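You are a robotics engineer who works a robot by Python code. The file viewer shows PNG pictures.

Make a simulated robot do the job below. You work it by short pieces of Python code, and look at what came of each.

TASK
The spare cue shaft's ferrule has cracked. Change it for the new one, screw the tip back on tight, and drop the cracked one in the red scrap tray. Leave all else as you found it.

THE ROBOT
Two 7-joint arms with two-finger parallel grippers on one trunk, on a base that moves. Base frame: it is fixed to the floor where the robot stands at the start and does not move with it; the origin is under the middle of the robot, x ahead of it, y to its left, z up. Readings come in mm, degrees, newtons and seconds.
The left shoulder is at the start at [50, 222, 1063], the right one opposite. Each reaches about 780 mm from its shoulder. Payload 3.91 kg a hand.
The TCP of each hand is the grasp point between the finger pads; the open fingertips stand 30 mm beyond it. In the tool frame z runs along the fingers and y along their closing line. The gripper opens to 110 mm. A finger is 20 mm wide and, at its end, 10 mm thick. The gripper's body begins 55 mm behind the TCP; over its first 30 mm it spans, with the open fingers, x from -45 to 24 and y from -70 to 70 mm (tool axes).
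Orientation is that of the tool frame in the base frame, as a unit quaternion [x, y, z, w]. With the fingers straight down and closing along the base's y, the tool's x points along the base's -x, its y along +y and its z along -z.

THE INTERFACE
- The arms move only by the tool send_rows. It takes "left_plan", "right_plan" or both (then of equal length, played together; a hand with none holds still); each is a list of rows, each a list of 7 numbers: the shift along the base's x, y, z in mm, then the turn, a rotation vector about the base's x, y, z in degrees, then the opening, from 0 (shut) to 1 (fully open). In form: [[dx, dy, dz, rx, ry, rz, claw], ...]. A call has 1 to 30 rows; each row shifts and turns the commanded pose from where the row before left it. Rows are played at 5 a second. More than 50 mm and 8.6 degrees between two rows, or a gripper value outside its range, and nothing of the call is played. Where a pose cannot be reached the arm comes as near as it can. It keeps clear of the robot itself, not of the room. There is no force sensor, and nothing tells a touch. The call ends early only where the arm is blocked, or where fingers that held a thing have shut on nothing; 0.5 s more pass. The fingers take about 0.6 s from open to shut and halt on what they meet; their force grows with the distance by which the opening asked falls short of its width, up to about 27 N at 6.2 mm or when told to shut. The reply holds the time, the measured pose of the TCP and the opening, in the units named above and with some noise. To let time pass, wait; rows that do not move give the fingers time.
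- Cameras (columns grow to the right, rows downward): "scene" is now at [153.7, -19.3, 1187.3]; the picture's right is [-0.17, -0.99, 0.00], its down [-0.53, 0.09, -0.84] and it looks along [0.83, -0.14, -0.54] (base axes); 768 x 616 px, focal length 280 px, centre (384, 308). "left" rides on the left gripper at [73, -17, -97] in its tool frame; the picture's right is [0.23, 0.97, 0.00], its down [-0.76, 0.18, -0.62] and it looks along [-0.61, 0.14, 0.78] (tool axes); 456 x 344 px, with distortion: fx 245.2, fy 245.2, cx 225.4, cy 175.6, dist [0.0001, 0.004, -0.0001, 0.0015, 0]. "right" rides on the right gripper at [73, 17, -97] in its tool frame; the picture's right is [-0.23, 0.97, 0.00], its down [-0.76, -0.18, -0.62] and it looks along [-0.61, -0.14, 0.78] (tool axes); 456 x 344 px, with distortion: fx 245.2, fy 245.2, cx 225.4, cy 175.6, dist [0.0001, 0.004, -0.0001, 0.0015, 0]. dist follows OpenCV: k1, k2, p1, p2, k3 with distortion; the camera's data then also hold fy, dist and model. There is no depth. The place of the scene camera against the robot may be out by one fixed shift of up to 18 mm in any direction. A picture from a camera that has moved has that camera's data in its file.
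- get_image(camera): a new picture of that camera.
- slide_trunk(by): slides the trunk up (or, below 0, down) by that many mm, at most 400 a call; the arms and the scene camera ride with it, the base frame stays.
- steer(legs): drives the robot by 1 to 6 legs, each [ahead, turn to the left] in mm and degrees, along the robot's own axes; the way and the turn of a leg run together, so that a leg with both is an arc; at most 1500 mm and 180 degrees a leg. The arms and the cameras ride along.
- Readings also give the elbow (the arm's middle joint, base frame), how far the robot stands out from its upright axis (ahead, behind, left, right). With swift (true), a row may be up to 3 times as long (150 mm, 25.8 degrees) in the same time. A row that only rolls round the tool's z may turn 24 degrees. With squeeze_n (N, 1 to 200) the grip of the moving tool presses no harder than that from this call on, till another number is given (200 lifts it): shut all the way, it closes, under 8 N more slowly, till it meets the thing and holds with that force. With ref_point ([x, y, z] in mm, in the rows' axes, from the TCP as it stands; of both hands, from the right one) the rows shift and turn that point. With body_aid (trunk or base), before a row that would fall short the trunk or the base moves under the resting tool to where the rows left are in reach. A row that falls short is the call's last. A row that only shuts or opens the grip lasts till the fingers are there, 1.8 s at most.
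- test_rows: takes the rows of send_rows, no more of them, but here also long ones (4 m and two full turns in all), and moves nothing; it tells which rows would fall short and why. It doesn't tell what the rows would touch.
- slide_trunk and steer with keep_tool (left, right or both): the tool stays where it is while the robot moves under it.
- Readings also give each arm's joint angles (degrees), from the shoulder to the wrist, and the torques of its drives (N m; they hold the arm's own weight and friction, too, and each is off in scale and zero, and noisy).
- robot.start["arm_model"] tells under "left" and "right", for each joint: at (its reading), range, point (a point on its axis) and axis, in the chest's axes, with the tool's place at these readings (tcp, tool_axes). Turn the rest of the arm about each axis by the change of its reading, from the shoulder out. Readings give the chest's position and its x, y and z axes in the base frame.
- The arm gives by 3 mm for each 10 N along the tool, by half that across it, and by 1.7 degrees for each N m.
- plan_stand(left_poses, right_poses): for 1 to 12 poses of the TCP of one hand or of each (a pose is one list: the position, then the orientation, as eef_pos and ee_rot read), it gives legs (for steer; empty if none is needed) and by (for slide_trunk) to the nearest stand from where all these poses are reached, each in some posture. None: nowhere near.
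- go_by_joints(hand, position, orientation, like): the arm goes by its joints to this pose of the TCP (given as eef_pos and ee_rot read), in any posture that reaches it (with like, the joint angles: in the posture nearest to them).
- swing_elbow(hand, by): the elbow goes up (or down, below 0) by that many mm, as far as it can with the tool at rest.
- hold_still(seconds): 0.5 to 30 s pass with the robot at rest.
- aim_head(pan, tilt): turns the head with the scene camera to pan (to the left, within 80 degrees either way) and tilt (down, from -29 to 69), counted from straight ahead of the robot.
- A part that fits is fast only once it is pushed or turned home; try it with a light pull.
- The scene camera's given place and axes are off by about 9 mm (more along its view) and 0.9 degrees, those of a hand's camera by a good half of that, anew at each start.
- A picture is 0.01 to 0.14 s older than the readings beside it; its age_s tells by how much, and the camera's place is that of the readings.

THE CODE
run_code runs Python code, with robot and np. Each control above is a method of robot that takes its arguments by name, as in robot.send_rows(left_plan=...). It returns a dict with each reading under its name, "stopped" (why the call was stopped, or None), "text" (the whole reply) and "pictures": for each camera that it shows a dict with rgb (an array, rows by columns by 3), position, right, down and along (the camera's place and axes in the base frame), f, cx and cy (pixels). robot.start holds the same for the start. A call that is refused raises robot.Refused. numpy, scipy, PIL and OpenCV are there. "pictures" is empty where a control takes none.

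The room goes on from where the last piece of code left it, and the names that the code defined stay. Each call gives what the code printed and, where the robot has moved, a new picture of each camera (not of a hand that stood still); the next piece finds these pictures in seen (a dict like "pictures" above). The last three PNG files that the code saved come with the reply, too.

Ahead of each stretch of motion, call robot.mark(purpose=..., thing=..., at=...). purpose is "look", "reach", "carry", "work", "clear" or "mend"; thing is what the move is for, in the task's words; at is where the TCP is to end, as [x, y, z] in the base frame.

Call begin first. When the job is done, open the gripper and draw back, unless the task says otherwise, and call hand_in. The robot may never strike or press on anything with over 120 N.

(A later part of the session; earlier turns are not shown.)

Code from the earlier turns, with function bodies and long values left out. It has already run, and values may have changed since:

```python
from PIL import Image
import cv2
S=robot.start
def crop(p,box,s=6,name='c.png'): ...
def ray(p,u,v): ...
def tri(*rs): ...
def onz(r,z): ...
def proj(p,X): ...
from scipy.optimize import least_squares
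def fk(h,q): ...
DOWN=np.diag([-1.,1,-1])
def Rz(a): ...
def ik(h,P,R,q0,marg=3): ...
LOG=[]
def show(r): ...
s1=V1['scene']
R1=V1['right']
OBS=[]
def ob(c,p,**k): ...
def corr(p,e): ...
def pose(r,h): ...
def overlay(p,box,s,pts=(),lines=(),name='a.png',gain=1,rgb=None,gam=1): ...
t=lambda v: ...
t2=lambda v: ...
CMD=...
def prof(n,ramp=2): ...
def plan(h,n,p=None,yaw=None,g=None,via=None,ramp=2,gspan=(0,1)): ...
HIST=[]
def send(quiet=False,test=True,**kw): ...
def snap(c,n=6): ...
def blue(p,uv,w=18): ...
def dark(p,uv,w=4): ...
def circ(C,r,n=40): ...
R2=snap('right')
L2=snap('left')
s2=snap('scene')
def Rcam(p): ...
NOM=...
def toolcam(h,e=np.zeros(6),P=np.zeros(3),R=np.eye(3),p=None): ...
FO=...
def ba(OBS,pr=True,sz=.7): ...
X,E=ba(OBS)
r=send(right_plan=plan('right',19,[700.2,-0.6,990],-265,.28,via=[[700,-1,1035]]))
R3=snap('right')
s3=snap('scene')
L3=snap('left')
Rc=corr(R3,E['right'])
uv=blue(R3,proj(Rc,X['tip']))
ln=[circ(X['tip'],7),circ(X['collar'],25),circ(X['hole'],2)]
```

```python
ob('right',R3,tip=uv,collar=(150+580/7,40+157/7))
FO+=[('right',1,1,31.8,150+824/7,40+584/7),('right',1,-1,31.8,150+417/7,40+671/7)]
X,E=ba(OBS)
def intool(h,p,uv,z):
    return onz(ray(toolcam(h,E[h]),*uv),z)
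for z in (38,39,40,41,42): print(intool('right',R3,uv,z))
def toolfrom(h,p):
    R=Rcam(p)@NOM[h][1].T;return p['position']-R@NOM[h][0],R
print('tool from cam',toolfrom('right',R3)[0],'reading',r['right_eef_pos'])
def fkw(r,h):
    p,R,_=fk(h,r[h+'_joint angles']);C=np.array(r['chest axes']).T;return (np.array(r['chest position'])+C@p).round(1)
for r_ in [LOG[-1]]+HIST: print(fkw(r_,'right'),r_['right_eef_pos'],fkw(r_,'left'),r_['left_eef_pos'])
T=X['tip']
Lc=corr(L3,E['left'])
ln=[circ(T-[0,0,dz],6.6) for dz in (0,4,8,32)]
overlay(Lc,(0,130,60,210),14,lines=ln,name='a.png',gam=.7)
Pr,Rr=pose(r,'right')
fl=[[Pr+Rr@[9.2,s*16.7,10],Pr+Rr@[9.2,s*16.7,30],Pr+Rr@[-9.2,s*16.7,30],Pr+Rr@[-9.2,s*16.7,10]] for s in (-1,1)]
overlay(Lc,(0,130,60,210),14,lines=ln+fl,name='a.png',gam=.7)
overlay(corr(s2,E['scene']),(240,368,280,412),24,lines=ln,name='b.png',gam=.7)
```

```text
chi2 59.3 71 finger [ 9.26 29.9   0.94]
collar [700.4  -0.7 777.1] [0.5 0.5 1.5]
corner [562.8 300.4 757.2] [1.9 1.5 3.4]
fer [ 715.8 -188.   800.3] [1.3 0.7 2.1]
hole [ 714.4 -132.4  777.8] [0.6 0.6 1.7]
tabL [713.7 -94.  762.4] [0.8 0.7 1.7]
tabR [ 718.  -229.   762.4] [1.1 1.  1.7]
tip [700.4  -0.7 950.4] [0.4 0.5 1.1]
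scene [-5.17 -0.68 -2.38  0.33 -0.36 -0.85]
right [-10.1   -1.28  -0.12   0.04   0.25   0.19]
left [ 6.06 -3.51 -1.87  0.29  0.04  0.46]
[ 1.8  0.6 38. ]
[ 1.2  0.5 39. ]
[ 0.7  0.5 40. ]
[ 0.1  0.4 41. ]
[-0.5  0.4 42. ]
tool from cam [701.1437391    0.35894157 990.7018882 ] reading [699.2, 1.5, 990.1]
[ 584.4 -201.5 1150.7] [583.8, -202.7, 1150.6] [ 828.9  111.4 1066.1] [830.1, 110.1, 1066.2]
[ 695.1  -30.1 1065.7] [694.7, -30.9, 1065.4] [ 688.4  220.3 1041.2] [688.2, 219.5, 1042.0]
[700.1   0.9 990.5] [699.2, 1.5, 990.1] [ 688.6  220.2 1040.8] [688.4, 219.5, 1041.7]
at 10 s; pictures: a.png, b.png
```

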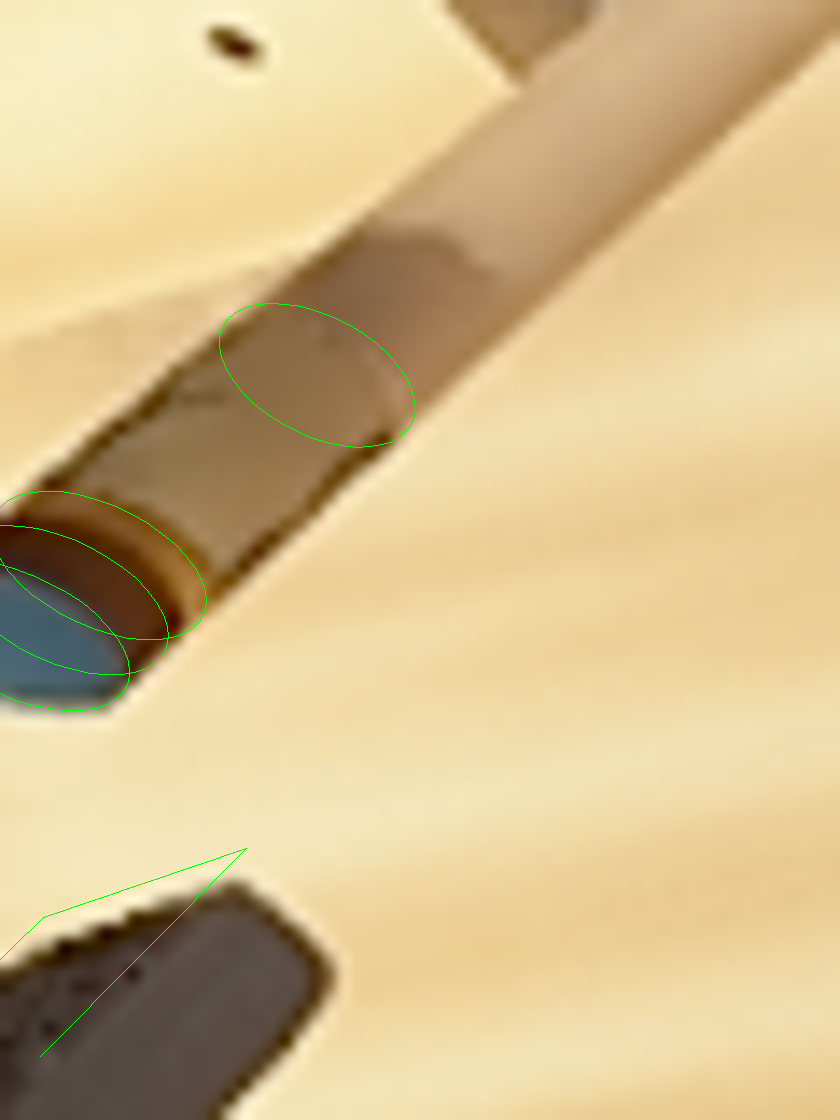

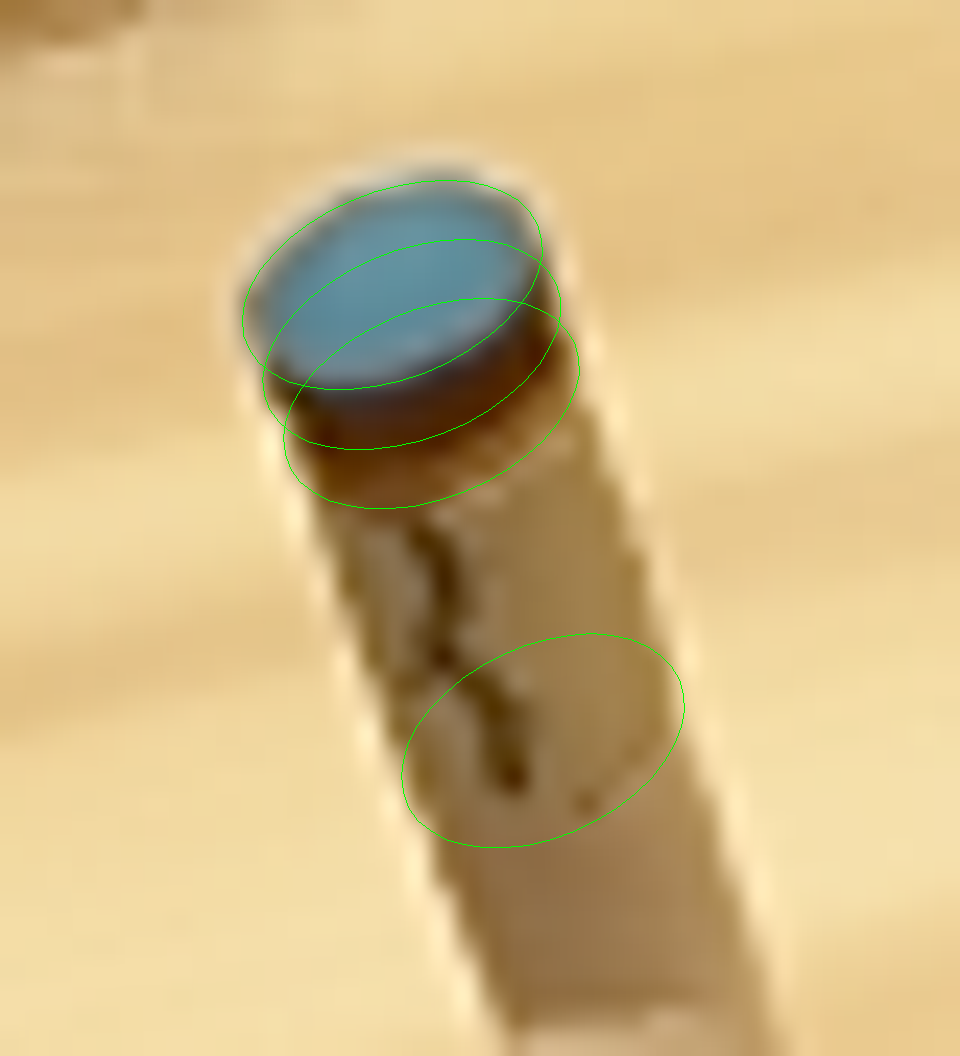

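```python
robot.mark(purpose='reach',thing='tip of the spare cue shaft',at=[700,-0.7,973.2])
r=send(right_plan=plan('right',4,[700.0,-0.7,973.2],-280,.2,ramp=1))
def look3(zs=(22,23,24,25,26)):
    global Rn,sn,Ln
    Rn=snap('right',4);sn=snap('scene',4);Ln=snap('left',4)
    tc=toolcam('right',E['right'],p=Rn);uv=blue(Rn,proj(tc,[0,0,24]));print(np.round(uv,2),[intool('right',Rn,uv,z) for z in zs],'fk',fkw(HIST[-1],'right'),'cam',toolfrom('right',Rn)[0].round(1))
    a=overlay(tc,(195,95,285,185),8,lines=[circ([0,0,24],6.5)],name=None,gam=.7)
    b=overlay(corr(sn,E['scene']),(230,360,290,420),12,name=None,gam=.7)
    c=overlay(corr(Ln,E['left']),(0,135,50,195),12,name=None,gam=.7)
    im=Image.new('RGB',(2040,720));im.paste(a,(0,0));im.paste(b,(720,0));im.paste(c,(1440,0));im.save('a.png')
    return uv
uv=look3();R4=Rn;L4=Ln;s4=sn
```

```text
#2 t 11.5 stopped None chest [293.4, -23.8, 1063.1]
  right cmd [700.   -0.7 973.2] -280.0 err [ 0.8 -0.4  1. ] [-0.06  0.25  0.02] w 20.9 
    q [136.0, -12.6, -126.9, 78.4, -30.0, 67.2, 151.8] tau [10.36, 5.6, 2.87, -4.74, -0.15, 0.14, -0.17]
["right joints allow a turn about the tool's z of: [30.0, -340.0]"]
[242.06 149.14] [array([ 0.9,  0.2, 22. ]), array([ 0.3,  0.2, 23. ]), array([-0.3,  0.1, 24. ]), array([-1. ,  0.1, 25. ]), array([-1.6, -0. , 26. ])] fk [699.8   0.  974.7] cam [701.   -2.2 973.6]
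at 12 s; pictures: scene, right
```

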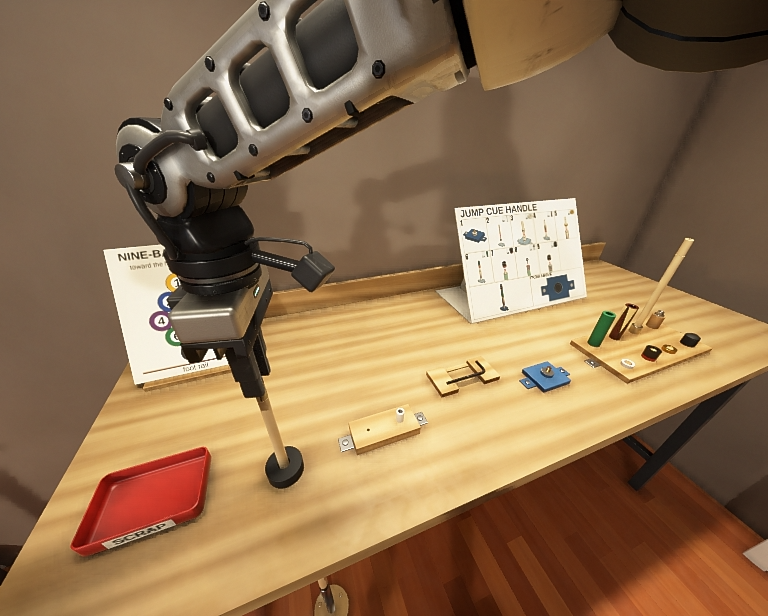

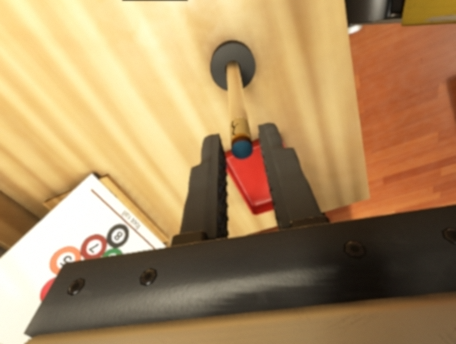

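View /workdir/runs/start0/a.png

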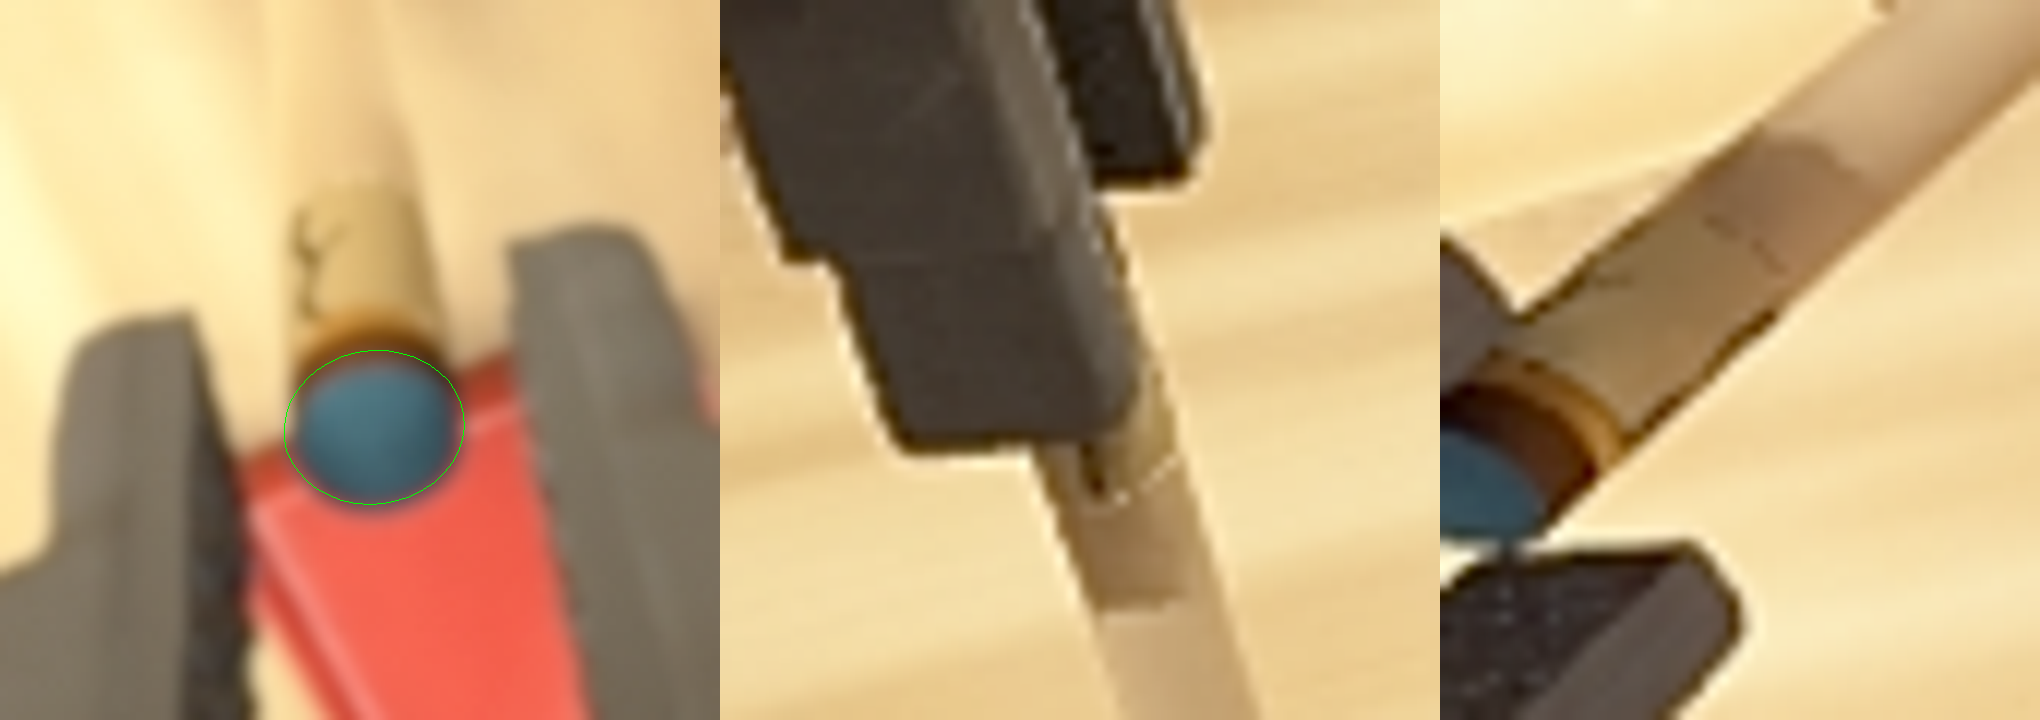

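```python
Lc=corr(L3,E['left']);Rt=Rz(-280)@DOWN
for z in (22,23,24,25,26):
    tp=intool('right',R4,uv,z);P=T-Rt@tp
    print(z,P.round(1),proj(Lc,P+Rt@[-9.26,-11.4,29.9]).round(1),'seen',(20.8,180.0))
P=T-Rt@intool('right',R4,uv,24)
fl=[[P+Rt@[9.2,s*11.4,10],P+Rt@[9.2,s*11.4,30],P+Rt@[-9.2,s*11.4,30],P+Rt@[-9.2,s*11.4,10]] for s in (-1,1)]
overlay(Lc,(0,135,50,200),16,lines=[circ(T-[0,0,dz],6.5) for dz in (0,8,30)]+fl,name='b.png',gam=.7,rgb=L4['rgb'])
```

```text
22 [700.7   0.2 972.4] [ 23.9 178.9] seen (20.8, 180.0)
23 [700.6  -0.4 973.4] [ 22.7 179.5] seen (20.8, 180.0)
24 [700.4  -1.  974.4] [ 21.5 180.1] seen (20.8, 180.0)
25 [700.3  -1.7 975.4] [ 20.1 180.8] seen (20.8, 180.0)
26 [700.1  -2.3 976.4] [ 18.9 181.4] seen (20.8, 180.0)
at 12 s; pictures: b.png
```

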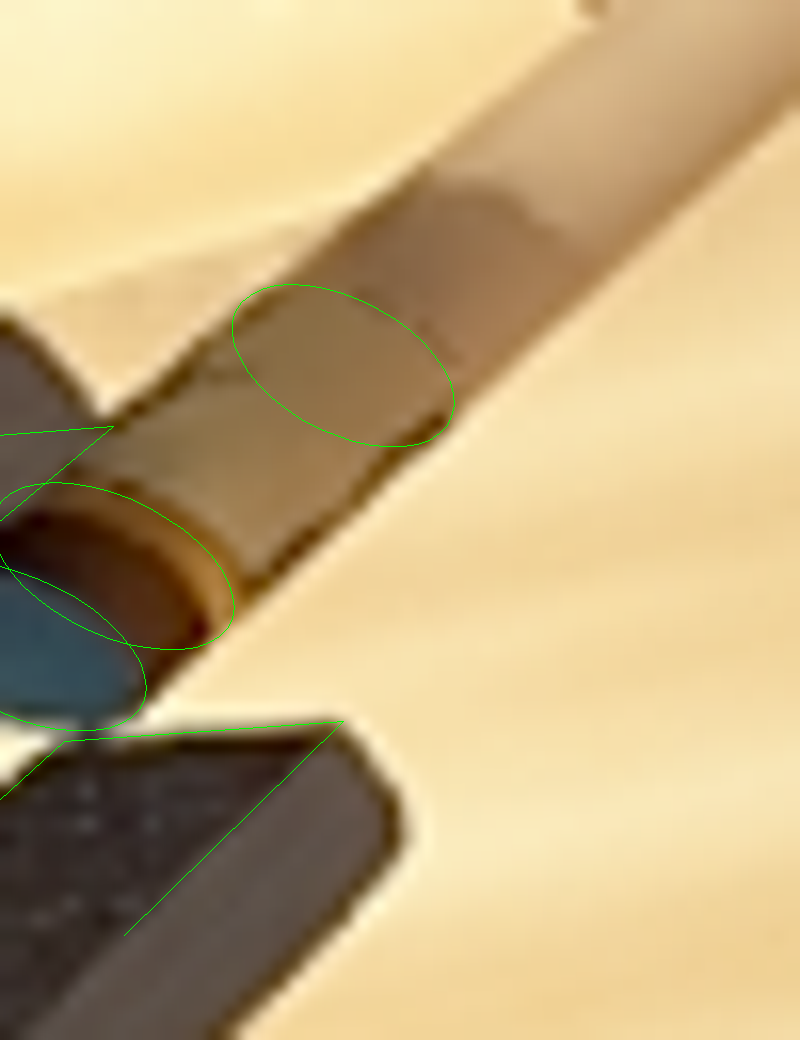

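```python
robot.mark(purpose='work',thing='tip of the spare cue shaft (unscrew)',at=[700,-0.7,972.6])
def roll(a,g,step=22,ramp=1):
    n=2
    while np.abs(np.diff(np.r_[0,prof(n,ramp)])*a).max()>step:n+=1
    return [[0,0,0,0,0,float(d),g] for d in np.diff(np.r_[0,prof(n,ramp)])*a]
r=send(right_plan=[[0,0.2,-0.6,0,0,0,.16],[0,0,0,0,0,0,0]]+roll(90,0,15,2))
def look3(zs=(22,23,24,25)):
    global Rn,sn,Ln
    Rn=snap('right',4);sn=snap('scene',4);Ln=snap('left',4)
    tc=toolcam('right',E['right'],p=Rn);uv=blue(Rn,proj(tc,[0,0,24]));print(np.round(uv,2),[intool('right',Rn,uv,z) for z in zs],'fk',fkw(HIST[-1],'right'),'cam',toolfrom('right',Rn)[0].round(1))
    a=overlay(tc,(205,95,275,185),8,lines=[circ([0,0,24],6.5)],name=None,gam=.7)
    b=overlay(corr(sn,E['scene']),(240,360,285,420),12,name=None,gam=.7)
    c=overlay(corr(Ln,E['left']),(0,135,40,195),12,name=None,gam=.7)
    im=Image.new('RGB',(1580,720));im.paste(a,(0,0));im.paste(b,(560,0));im.paste(c,(1100,0));im.save('a.png')
    HIST[-1]['pics']=(Rn,sn,Ln)
    return uv
uv=look3()
```

```text
#3 t 14.3 stopped None chest [293.3, -23.7, 1063.1]
  right cmd [700.   -0.5 972.6] -190.0 err [-0.2  0.3  1.8] [-0.24 -0.09  0.13] w 11.5 
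    q [124.0, -6.0, -111.6, 78.5, -50.7, 76.0, 73.0] tau [9.61, 3.78, 3.15, -2.6, -0.2, 0.32, -0.08]
["right joints allow a turn about the tool's z of: [120.0, -250.0]"]
[241.79 147.91] [array([ 1.8,  0.2, 22. ]), array([ 1.2,  0.2, 23. ]), array([ 0.5,  0.1, 24. ]), array([-0.1,  0.1, 25. ])] fk [700.    1.  974.2] cam [700.9  -0.3 974.6]
at 14 s; pictures: scene, right, a.png
```

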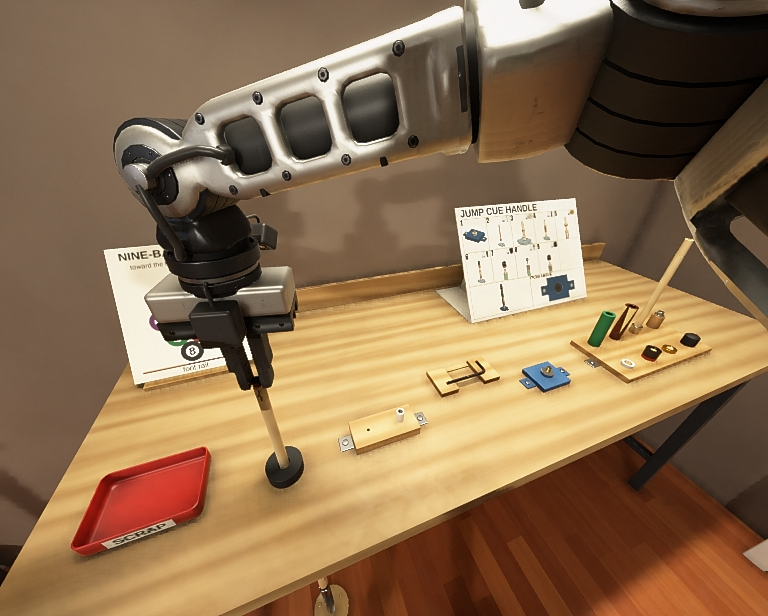

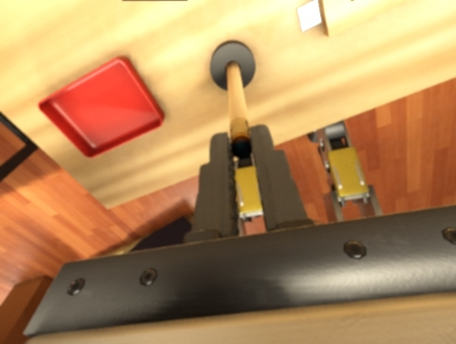

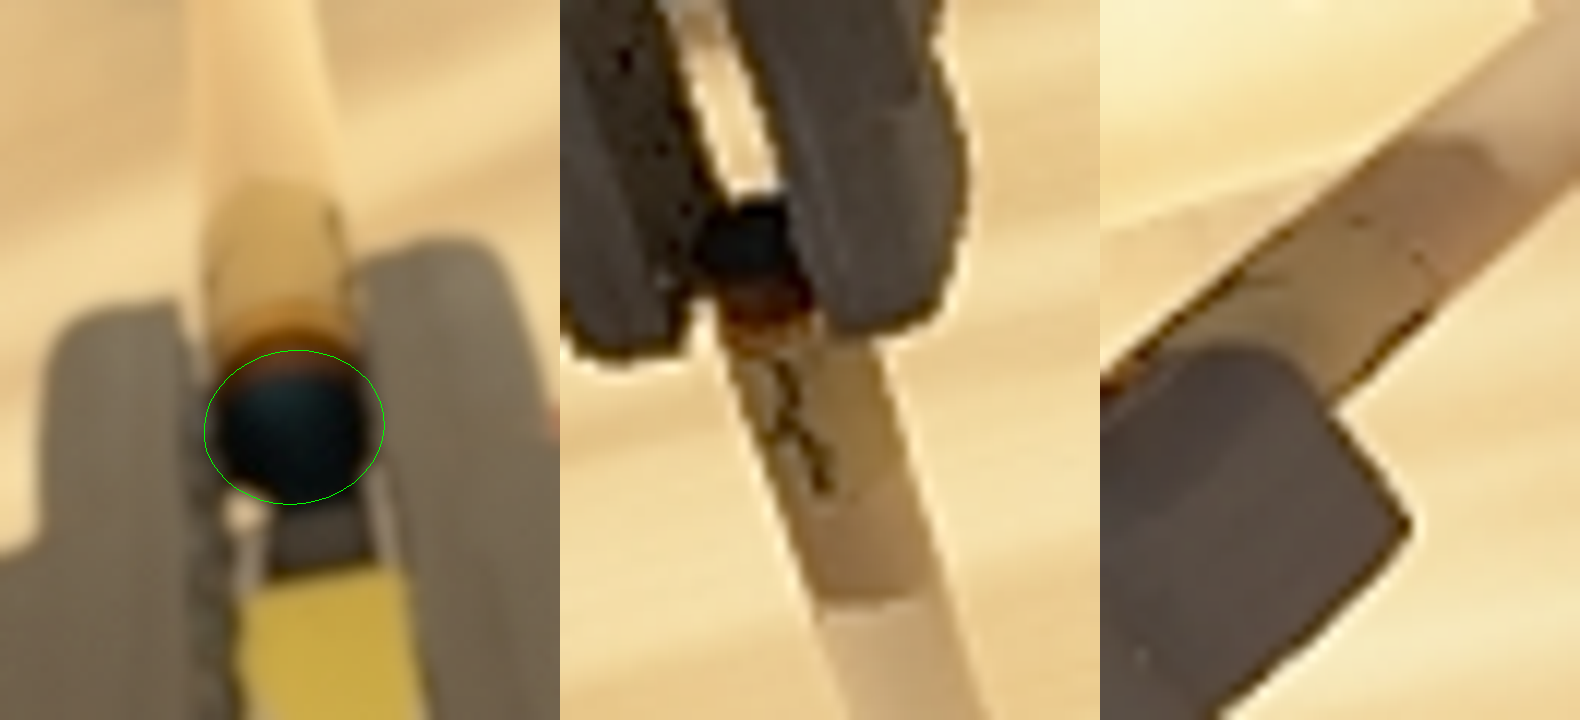

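```python
r=send(right_plan=roll(230,0,22,2))
uv=look3()
```

```text
#4 t 17.2 stopped None chest [293.6, -24.4, 1063.5]
  right cmd [700.   -0.5 972.6] 40.0 err [-0.7  0.2  2.2] [ 0.44 -0.21  0.5 ] w 11.5 
    q [104.8, -2.3, -88.3, 78.8, -75.7, 93.6, -148.3] tau [10.65, 2.17, 4.57, -1.52, -0.61, 0.0, -0.14]
["right joints allow a turn about the tool's z of: [350.0, -20.0]"]
[243.09 146.53] [array([ 2.5,  1.1, 22. ]), array([ 1.9,  1.1, 23. ]), array([ 1.3,  1. , 24. ]), array([ 0.6,  1. , 25. ])] fk [700.3  -0.6 974.4] cam [700.5  -0.8 975.7]
at 17 s; pictures: scene, right, a.png
```

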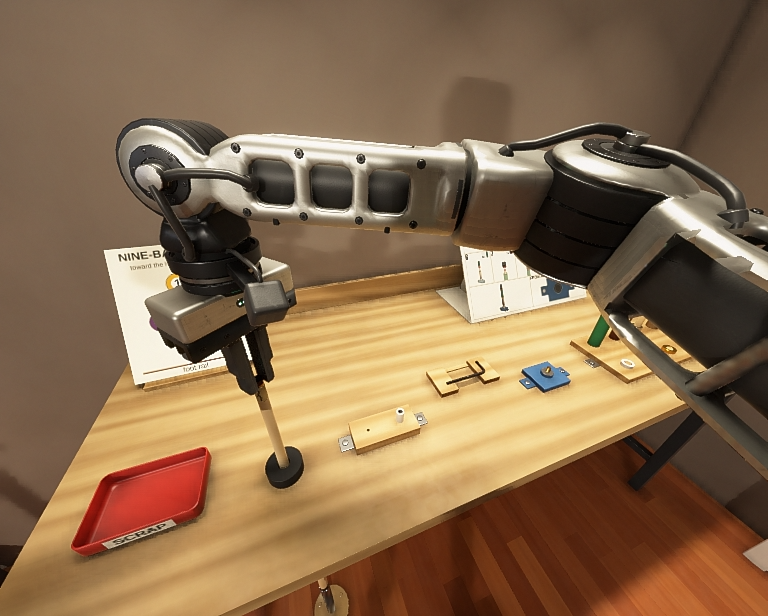

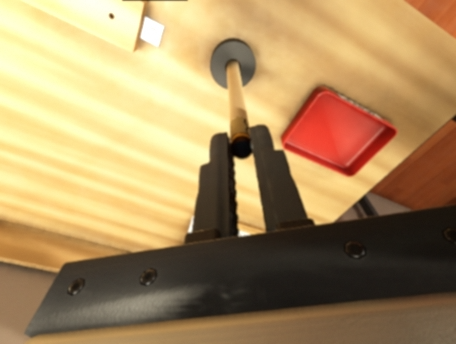

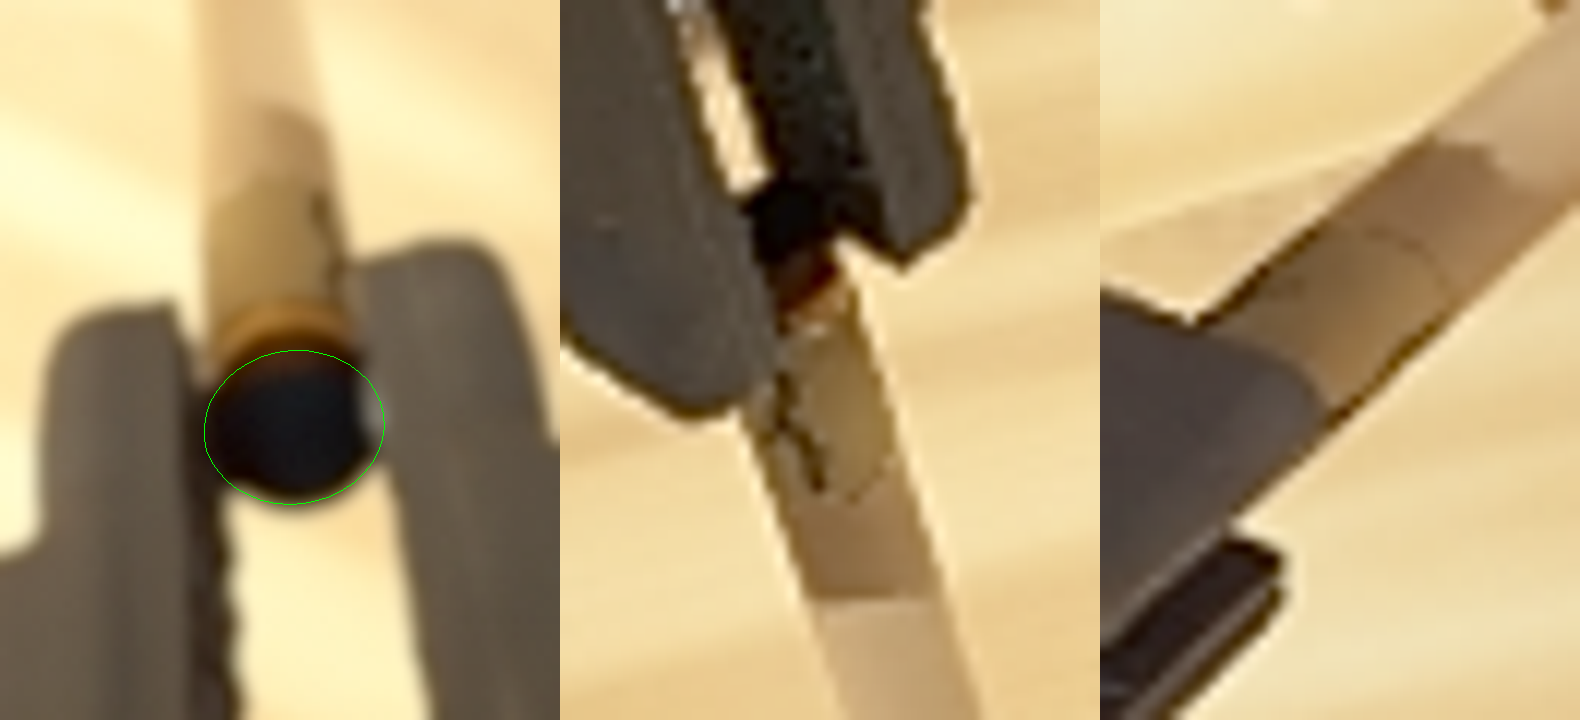

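```python
robot.mark(purpose='work',thing='tip of the spare cue shaft (light pull)',at=[700,-0.5,976.6])
r=send(right_plan=[[0,0,2,0,0,0,0]]*2)
uv=look3()
```

```text
#5 t 17.7 stopped None chest [294.0, -24.3, 1063.3]
  right cmd [700.   -0.5 976.6] 40.0 err [-0.6  0.1 -1.8] [ 0.29 -0.14  0.5 ] w 11.5 
    q [104.9, -2.3, -88.3, 78.8, -75.6, 93.7, -148.3] tau [13.87, 3.34, 6.96, -2.49, -0.61, 0.09, -0.07]
["right joints allow a turn about the tool's z of: [350.0, -20.0]"]
[242.7 145.9] [array([ 3.,  1., 22.]), array([ 2.3,  0.9, 23. ]), array([ 1.7,  0.9, 24. ]), array([ 1.1,  0.8, 25. ])] fk [700.4  -0.7 974.6] cam [700.6  -0.9 975.7]
at 18 s; pictures: scene, a.png
```

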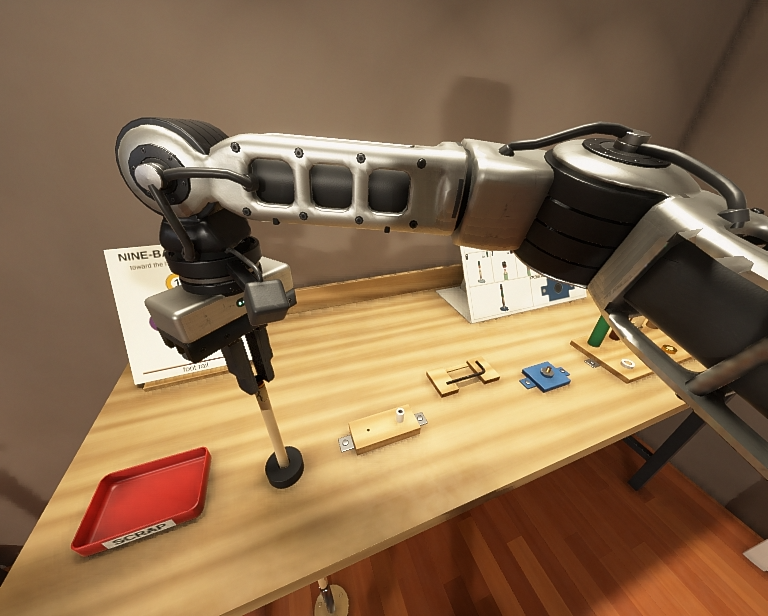

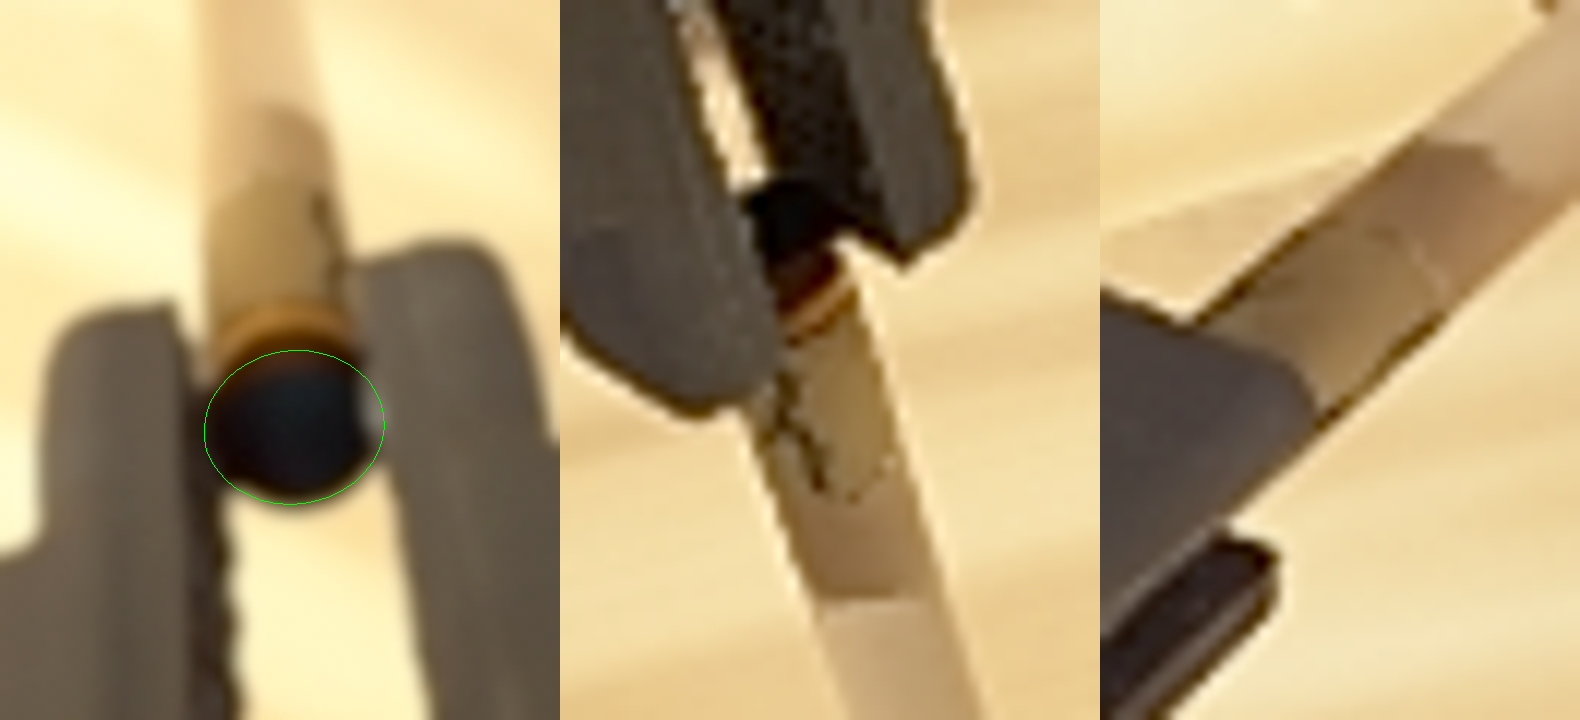

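```python
robot.mark(purpose='work',thing='tip of the spare cue shaft (unscrew)',at=[700,-0.6,973.2])
r=send(right_plan=[[0,0,-2.4,0,0,0,0],[0,0,0,0,0,0,.21],[0,-.1,-1,0,0,-6,.21]]+roll(-314,.21,23,1))
uv=look3()
im=Image.new('RGB',(1280,960))
for i,p in enumerate((L4,Ln)): im.paste(overlay(Lc,(0,135,40,195),16,lines=[circ(T-[0,0,dz],6.5) for dz in (0,8,30)],name=None,gam=.7,rgb=p['rgb']),(640*i,0))
im.save('b.png')
```

```text
#6 t 22.0 stopped None chest [293.1, -25.4, 1063.2]
  right cmd [700.   -0.6 973.2] -280.0 err [ 0.1 -0.2 -0.9] [ 0.    0.   -0.14] w 23.8 
    q [135.3, -12.0, -126.0, 78.5, -31.5, 67.4, 152.6] tau [9.94, 6.0, 3.04, -4.34, -0.21, 0.05, -0.17]
["right joints allow a turn about the tool's z of: [30.0, -340.0]"]
[242.88 149.62] [array([ 0.5,  0.6, 22. ]), array([-0.1,  0.6, 23. ]), array([-0.8,  0.5, 24. ]), array([-1.4,  0.5, 25. ])] fk [700.2  -1.8 974.7] cam [700.9  -1.2 974.9]
at 22 s; pictures: scene, right, a.png, b.png
```

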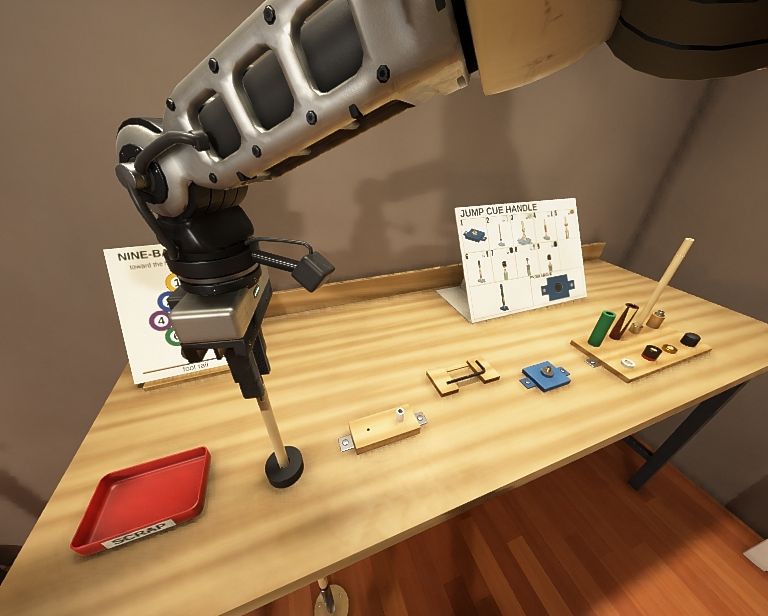

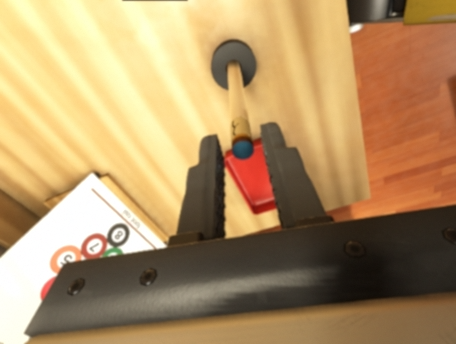

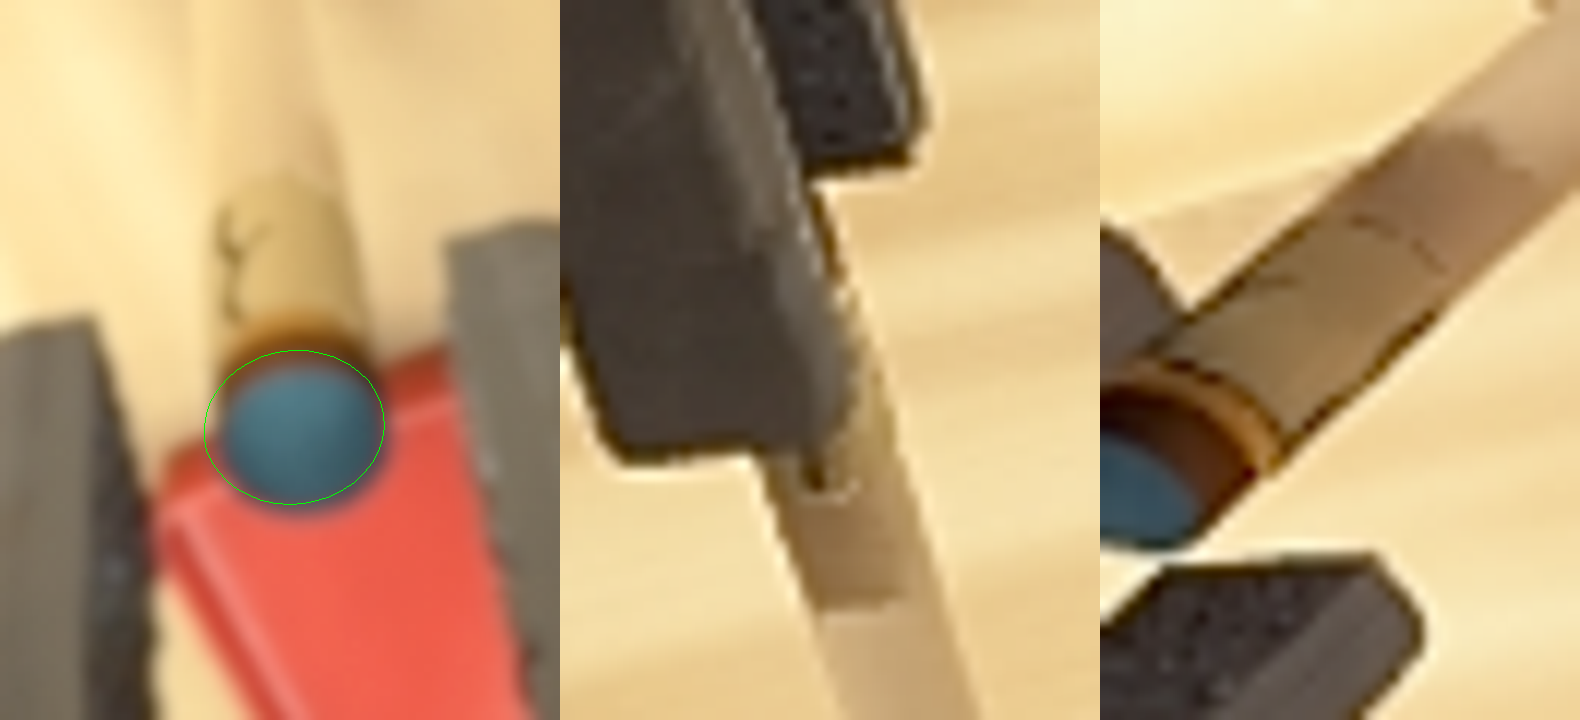

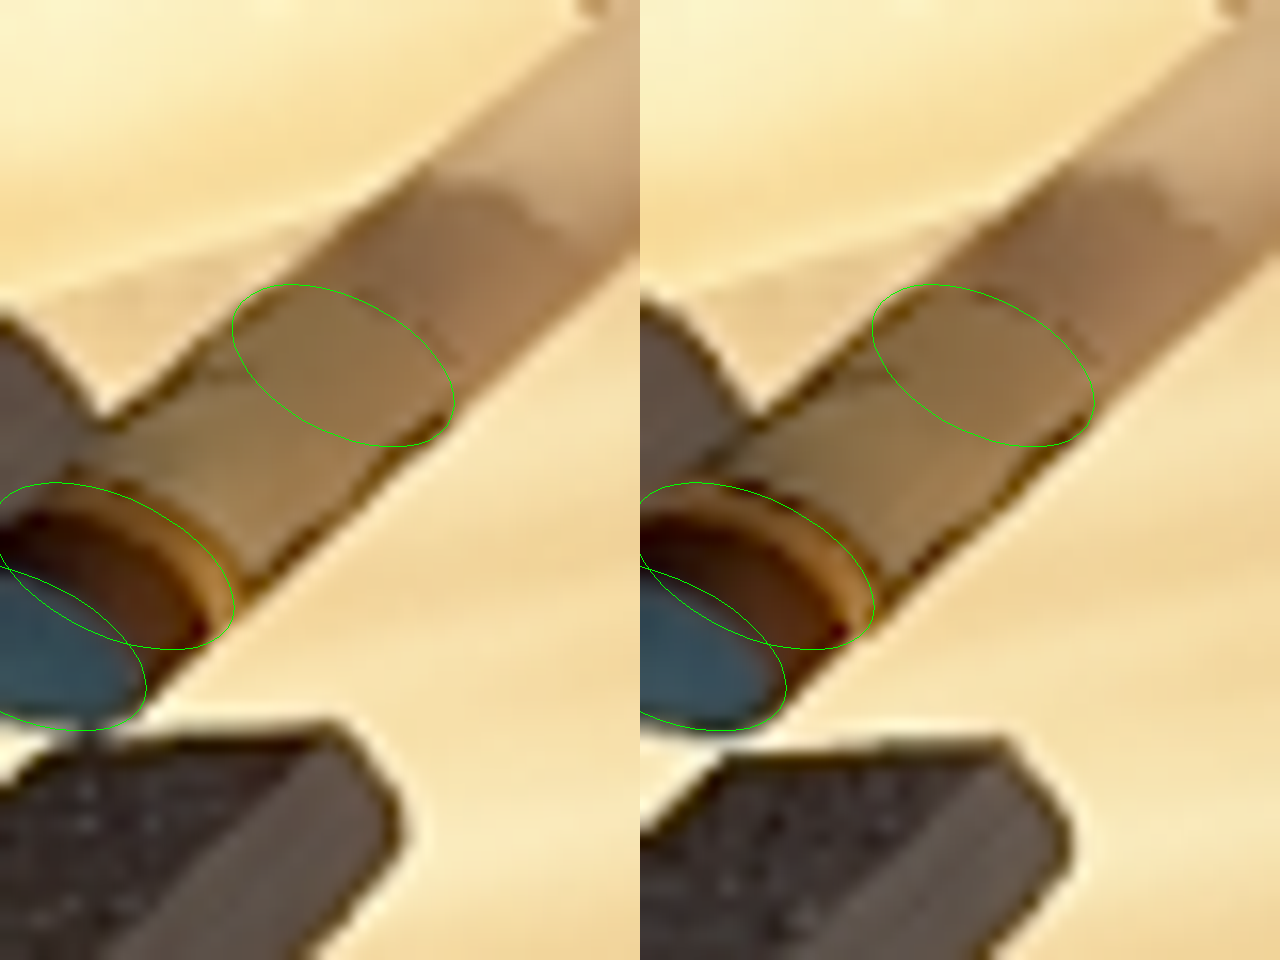

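```python
robot.mark(purpose='work',thing='tip of the spare cue shaft (unscrew)',at=[700,-0.6,977.4])
r=send(right_plan=[[0,0,0,0,0,0,0],[0,0,.5,0,0,7,0]]+roll(306,0,23,1)+[[0,0,1.7,0,0,7,0],[0,0,2,0,0,0,0]])
uv=look3()
```

```text
#7 t 26.2 stopped None chest [293.2, -24.0, 1063.7]
  right cmd [700.   -0.6 977.4] 40.0 err [ 0.8  0.5 -3.4] [0.11 0.04 0.6 ] w 11.8 
    q [104.7, -2.4, -88.2, 78.7, -75.7, 93.9, -148.4] tau [13.82, 3.61, 6.65, -2.68, -0.6, 0.42, -0.15]
["right joints allow a turn about the tool's z of: [350.0, -20.0]"]
[243.33 146.62] [array([ 2.4,  1.2, 22. ]), array([ 1.8,  1.2, 23. ]), array([ 1.2,  1.1, 24. ]), array([ 0.5,  1.1, 25. ])] fk [699.3  -0.2 974.2] cam [701.6  -1.5 974.3]
at 26 s; pictures: scene, right, a.png
```

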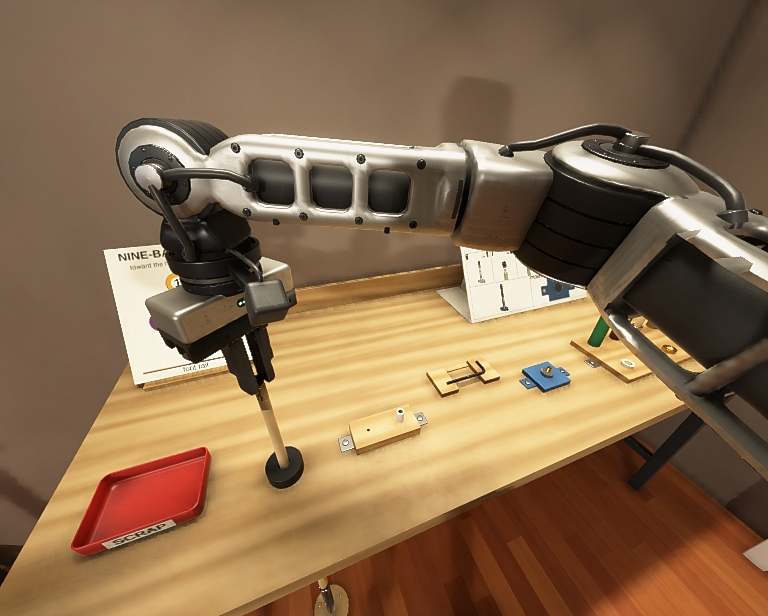

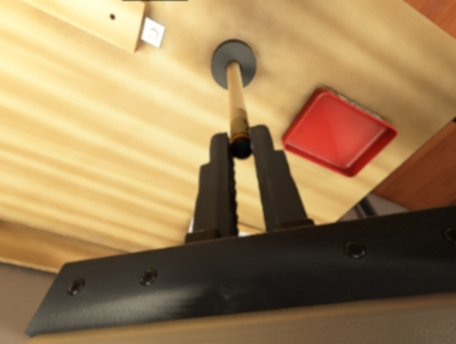

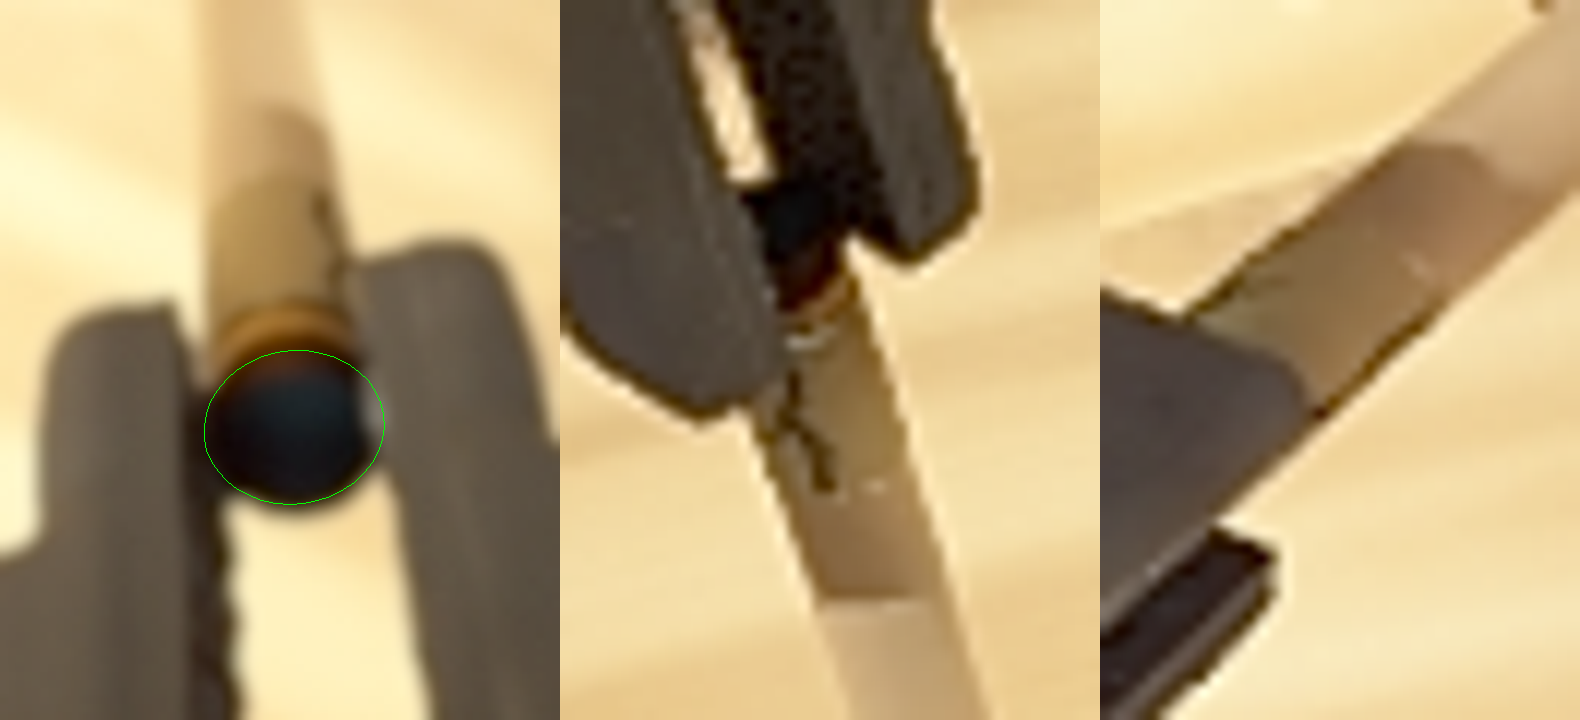

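```python
robot.mark(purpose='work',thing='tip of the spare cue shaft (unscrew)',at=[700,-0.6,978.2])
r=send(right_plan=[[0,0,-2.9,0,0,0,0],[0,0,0,0,0,0,.21],[0,0,-.5,0,0,-6,.21]]+roll(-314,.21,23,1))
uv=look3();Image.open('a.png').save('b.png')
r=send(right_plan=[[0,0,0,0,0,0,0],[0,0,.5,0,0,7,0]]+roll(306,0,23,1)+[[0,0,1.7,0,0,7,0],[0,0,2,0,0,0,0]])
uv=look3()
```

```text
#8 t 30.5 stopped None chest [293.0, -24.2, 1063.3]
  right cmd [700.   -0.6 974. ] -280.0 err [1.3 0.6 0.5] [ 0.15 -0.18 -0.14] w 23.6 
    q [135.1, -11.8, -125.6, 78.6, -32.1, 67.5, 153.0] tau [10.45, 5.22, 3.35, -4.77, -0.07, 0.15, -0.14]
["right joints allow a turn about the tool's z of: [30.0, -340.0]"]
[243.52 149.32] [array([ 0.6,  1. , 22. ]), array([-0.,  1., 23.]), array([-0.6,  0.9, 24. ]), array([-1.3,  0.9, 25. ])] fk [699.9  -0.4 974.9] cam [700.6  -1.  975.8]
#9 t 34.7 stopped None chest [293.3, -24.1, 1063.8]
  right cmd [700.   -0.6 978.2] 40.0 err [-0.2 -0.3 -4. ] [0.18 0.19 0.24] w 11.6 
    q [104.2, -2.4, -87.4, 78.7, -76.2, 94.5, -147.9] tau [14.42, 2.86, 7.67, -2.36, -0.15, 0.36, -0.13]
["right joints allow a turn about the tool's z of: [350.0, -20.0]"]
[243.2  146.25] [array([ 2.7,  1.2, 22. ]), array([ 2.1,  1.2, 23. ]), array([ 1.4,  1.1, 24. ]), array([ 0.8,  1.1, 25. ])] fk [698.9  -0.1 975.2] cam [700.4  -0.6 975.1]
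at 35 s; pictures: scene, b.png, a.png
```

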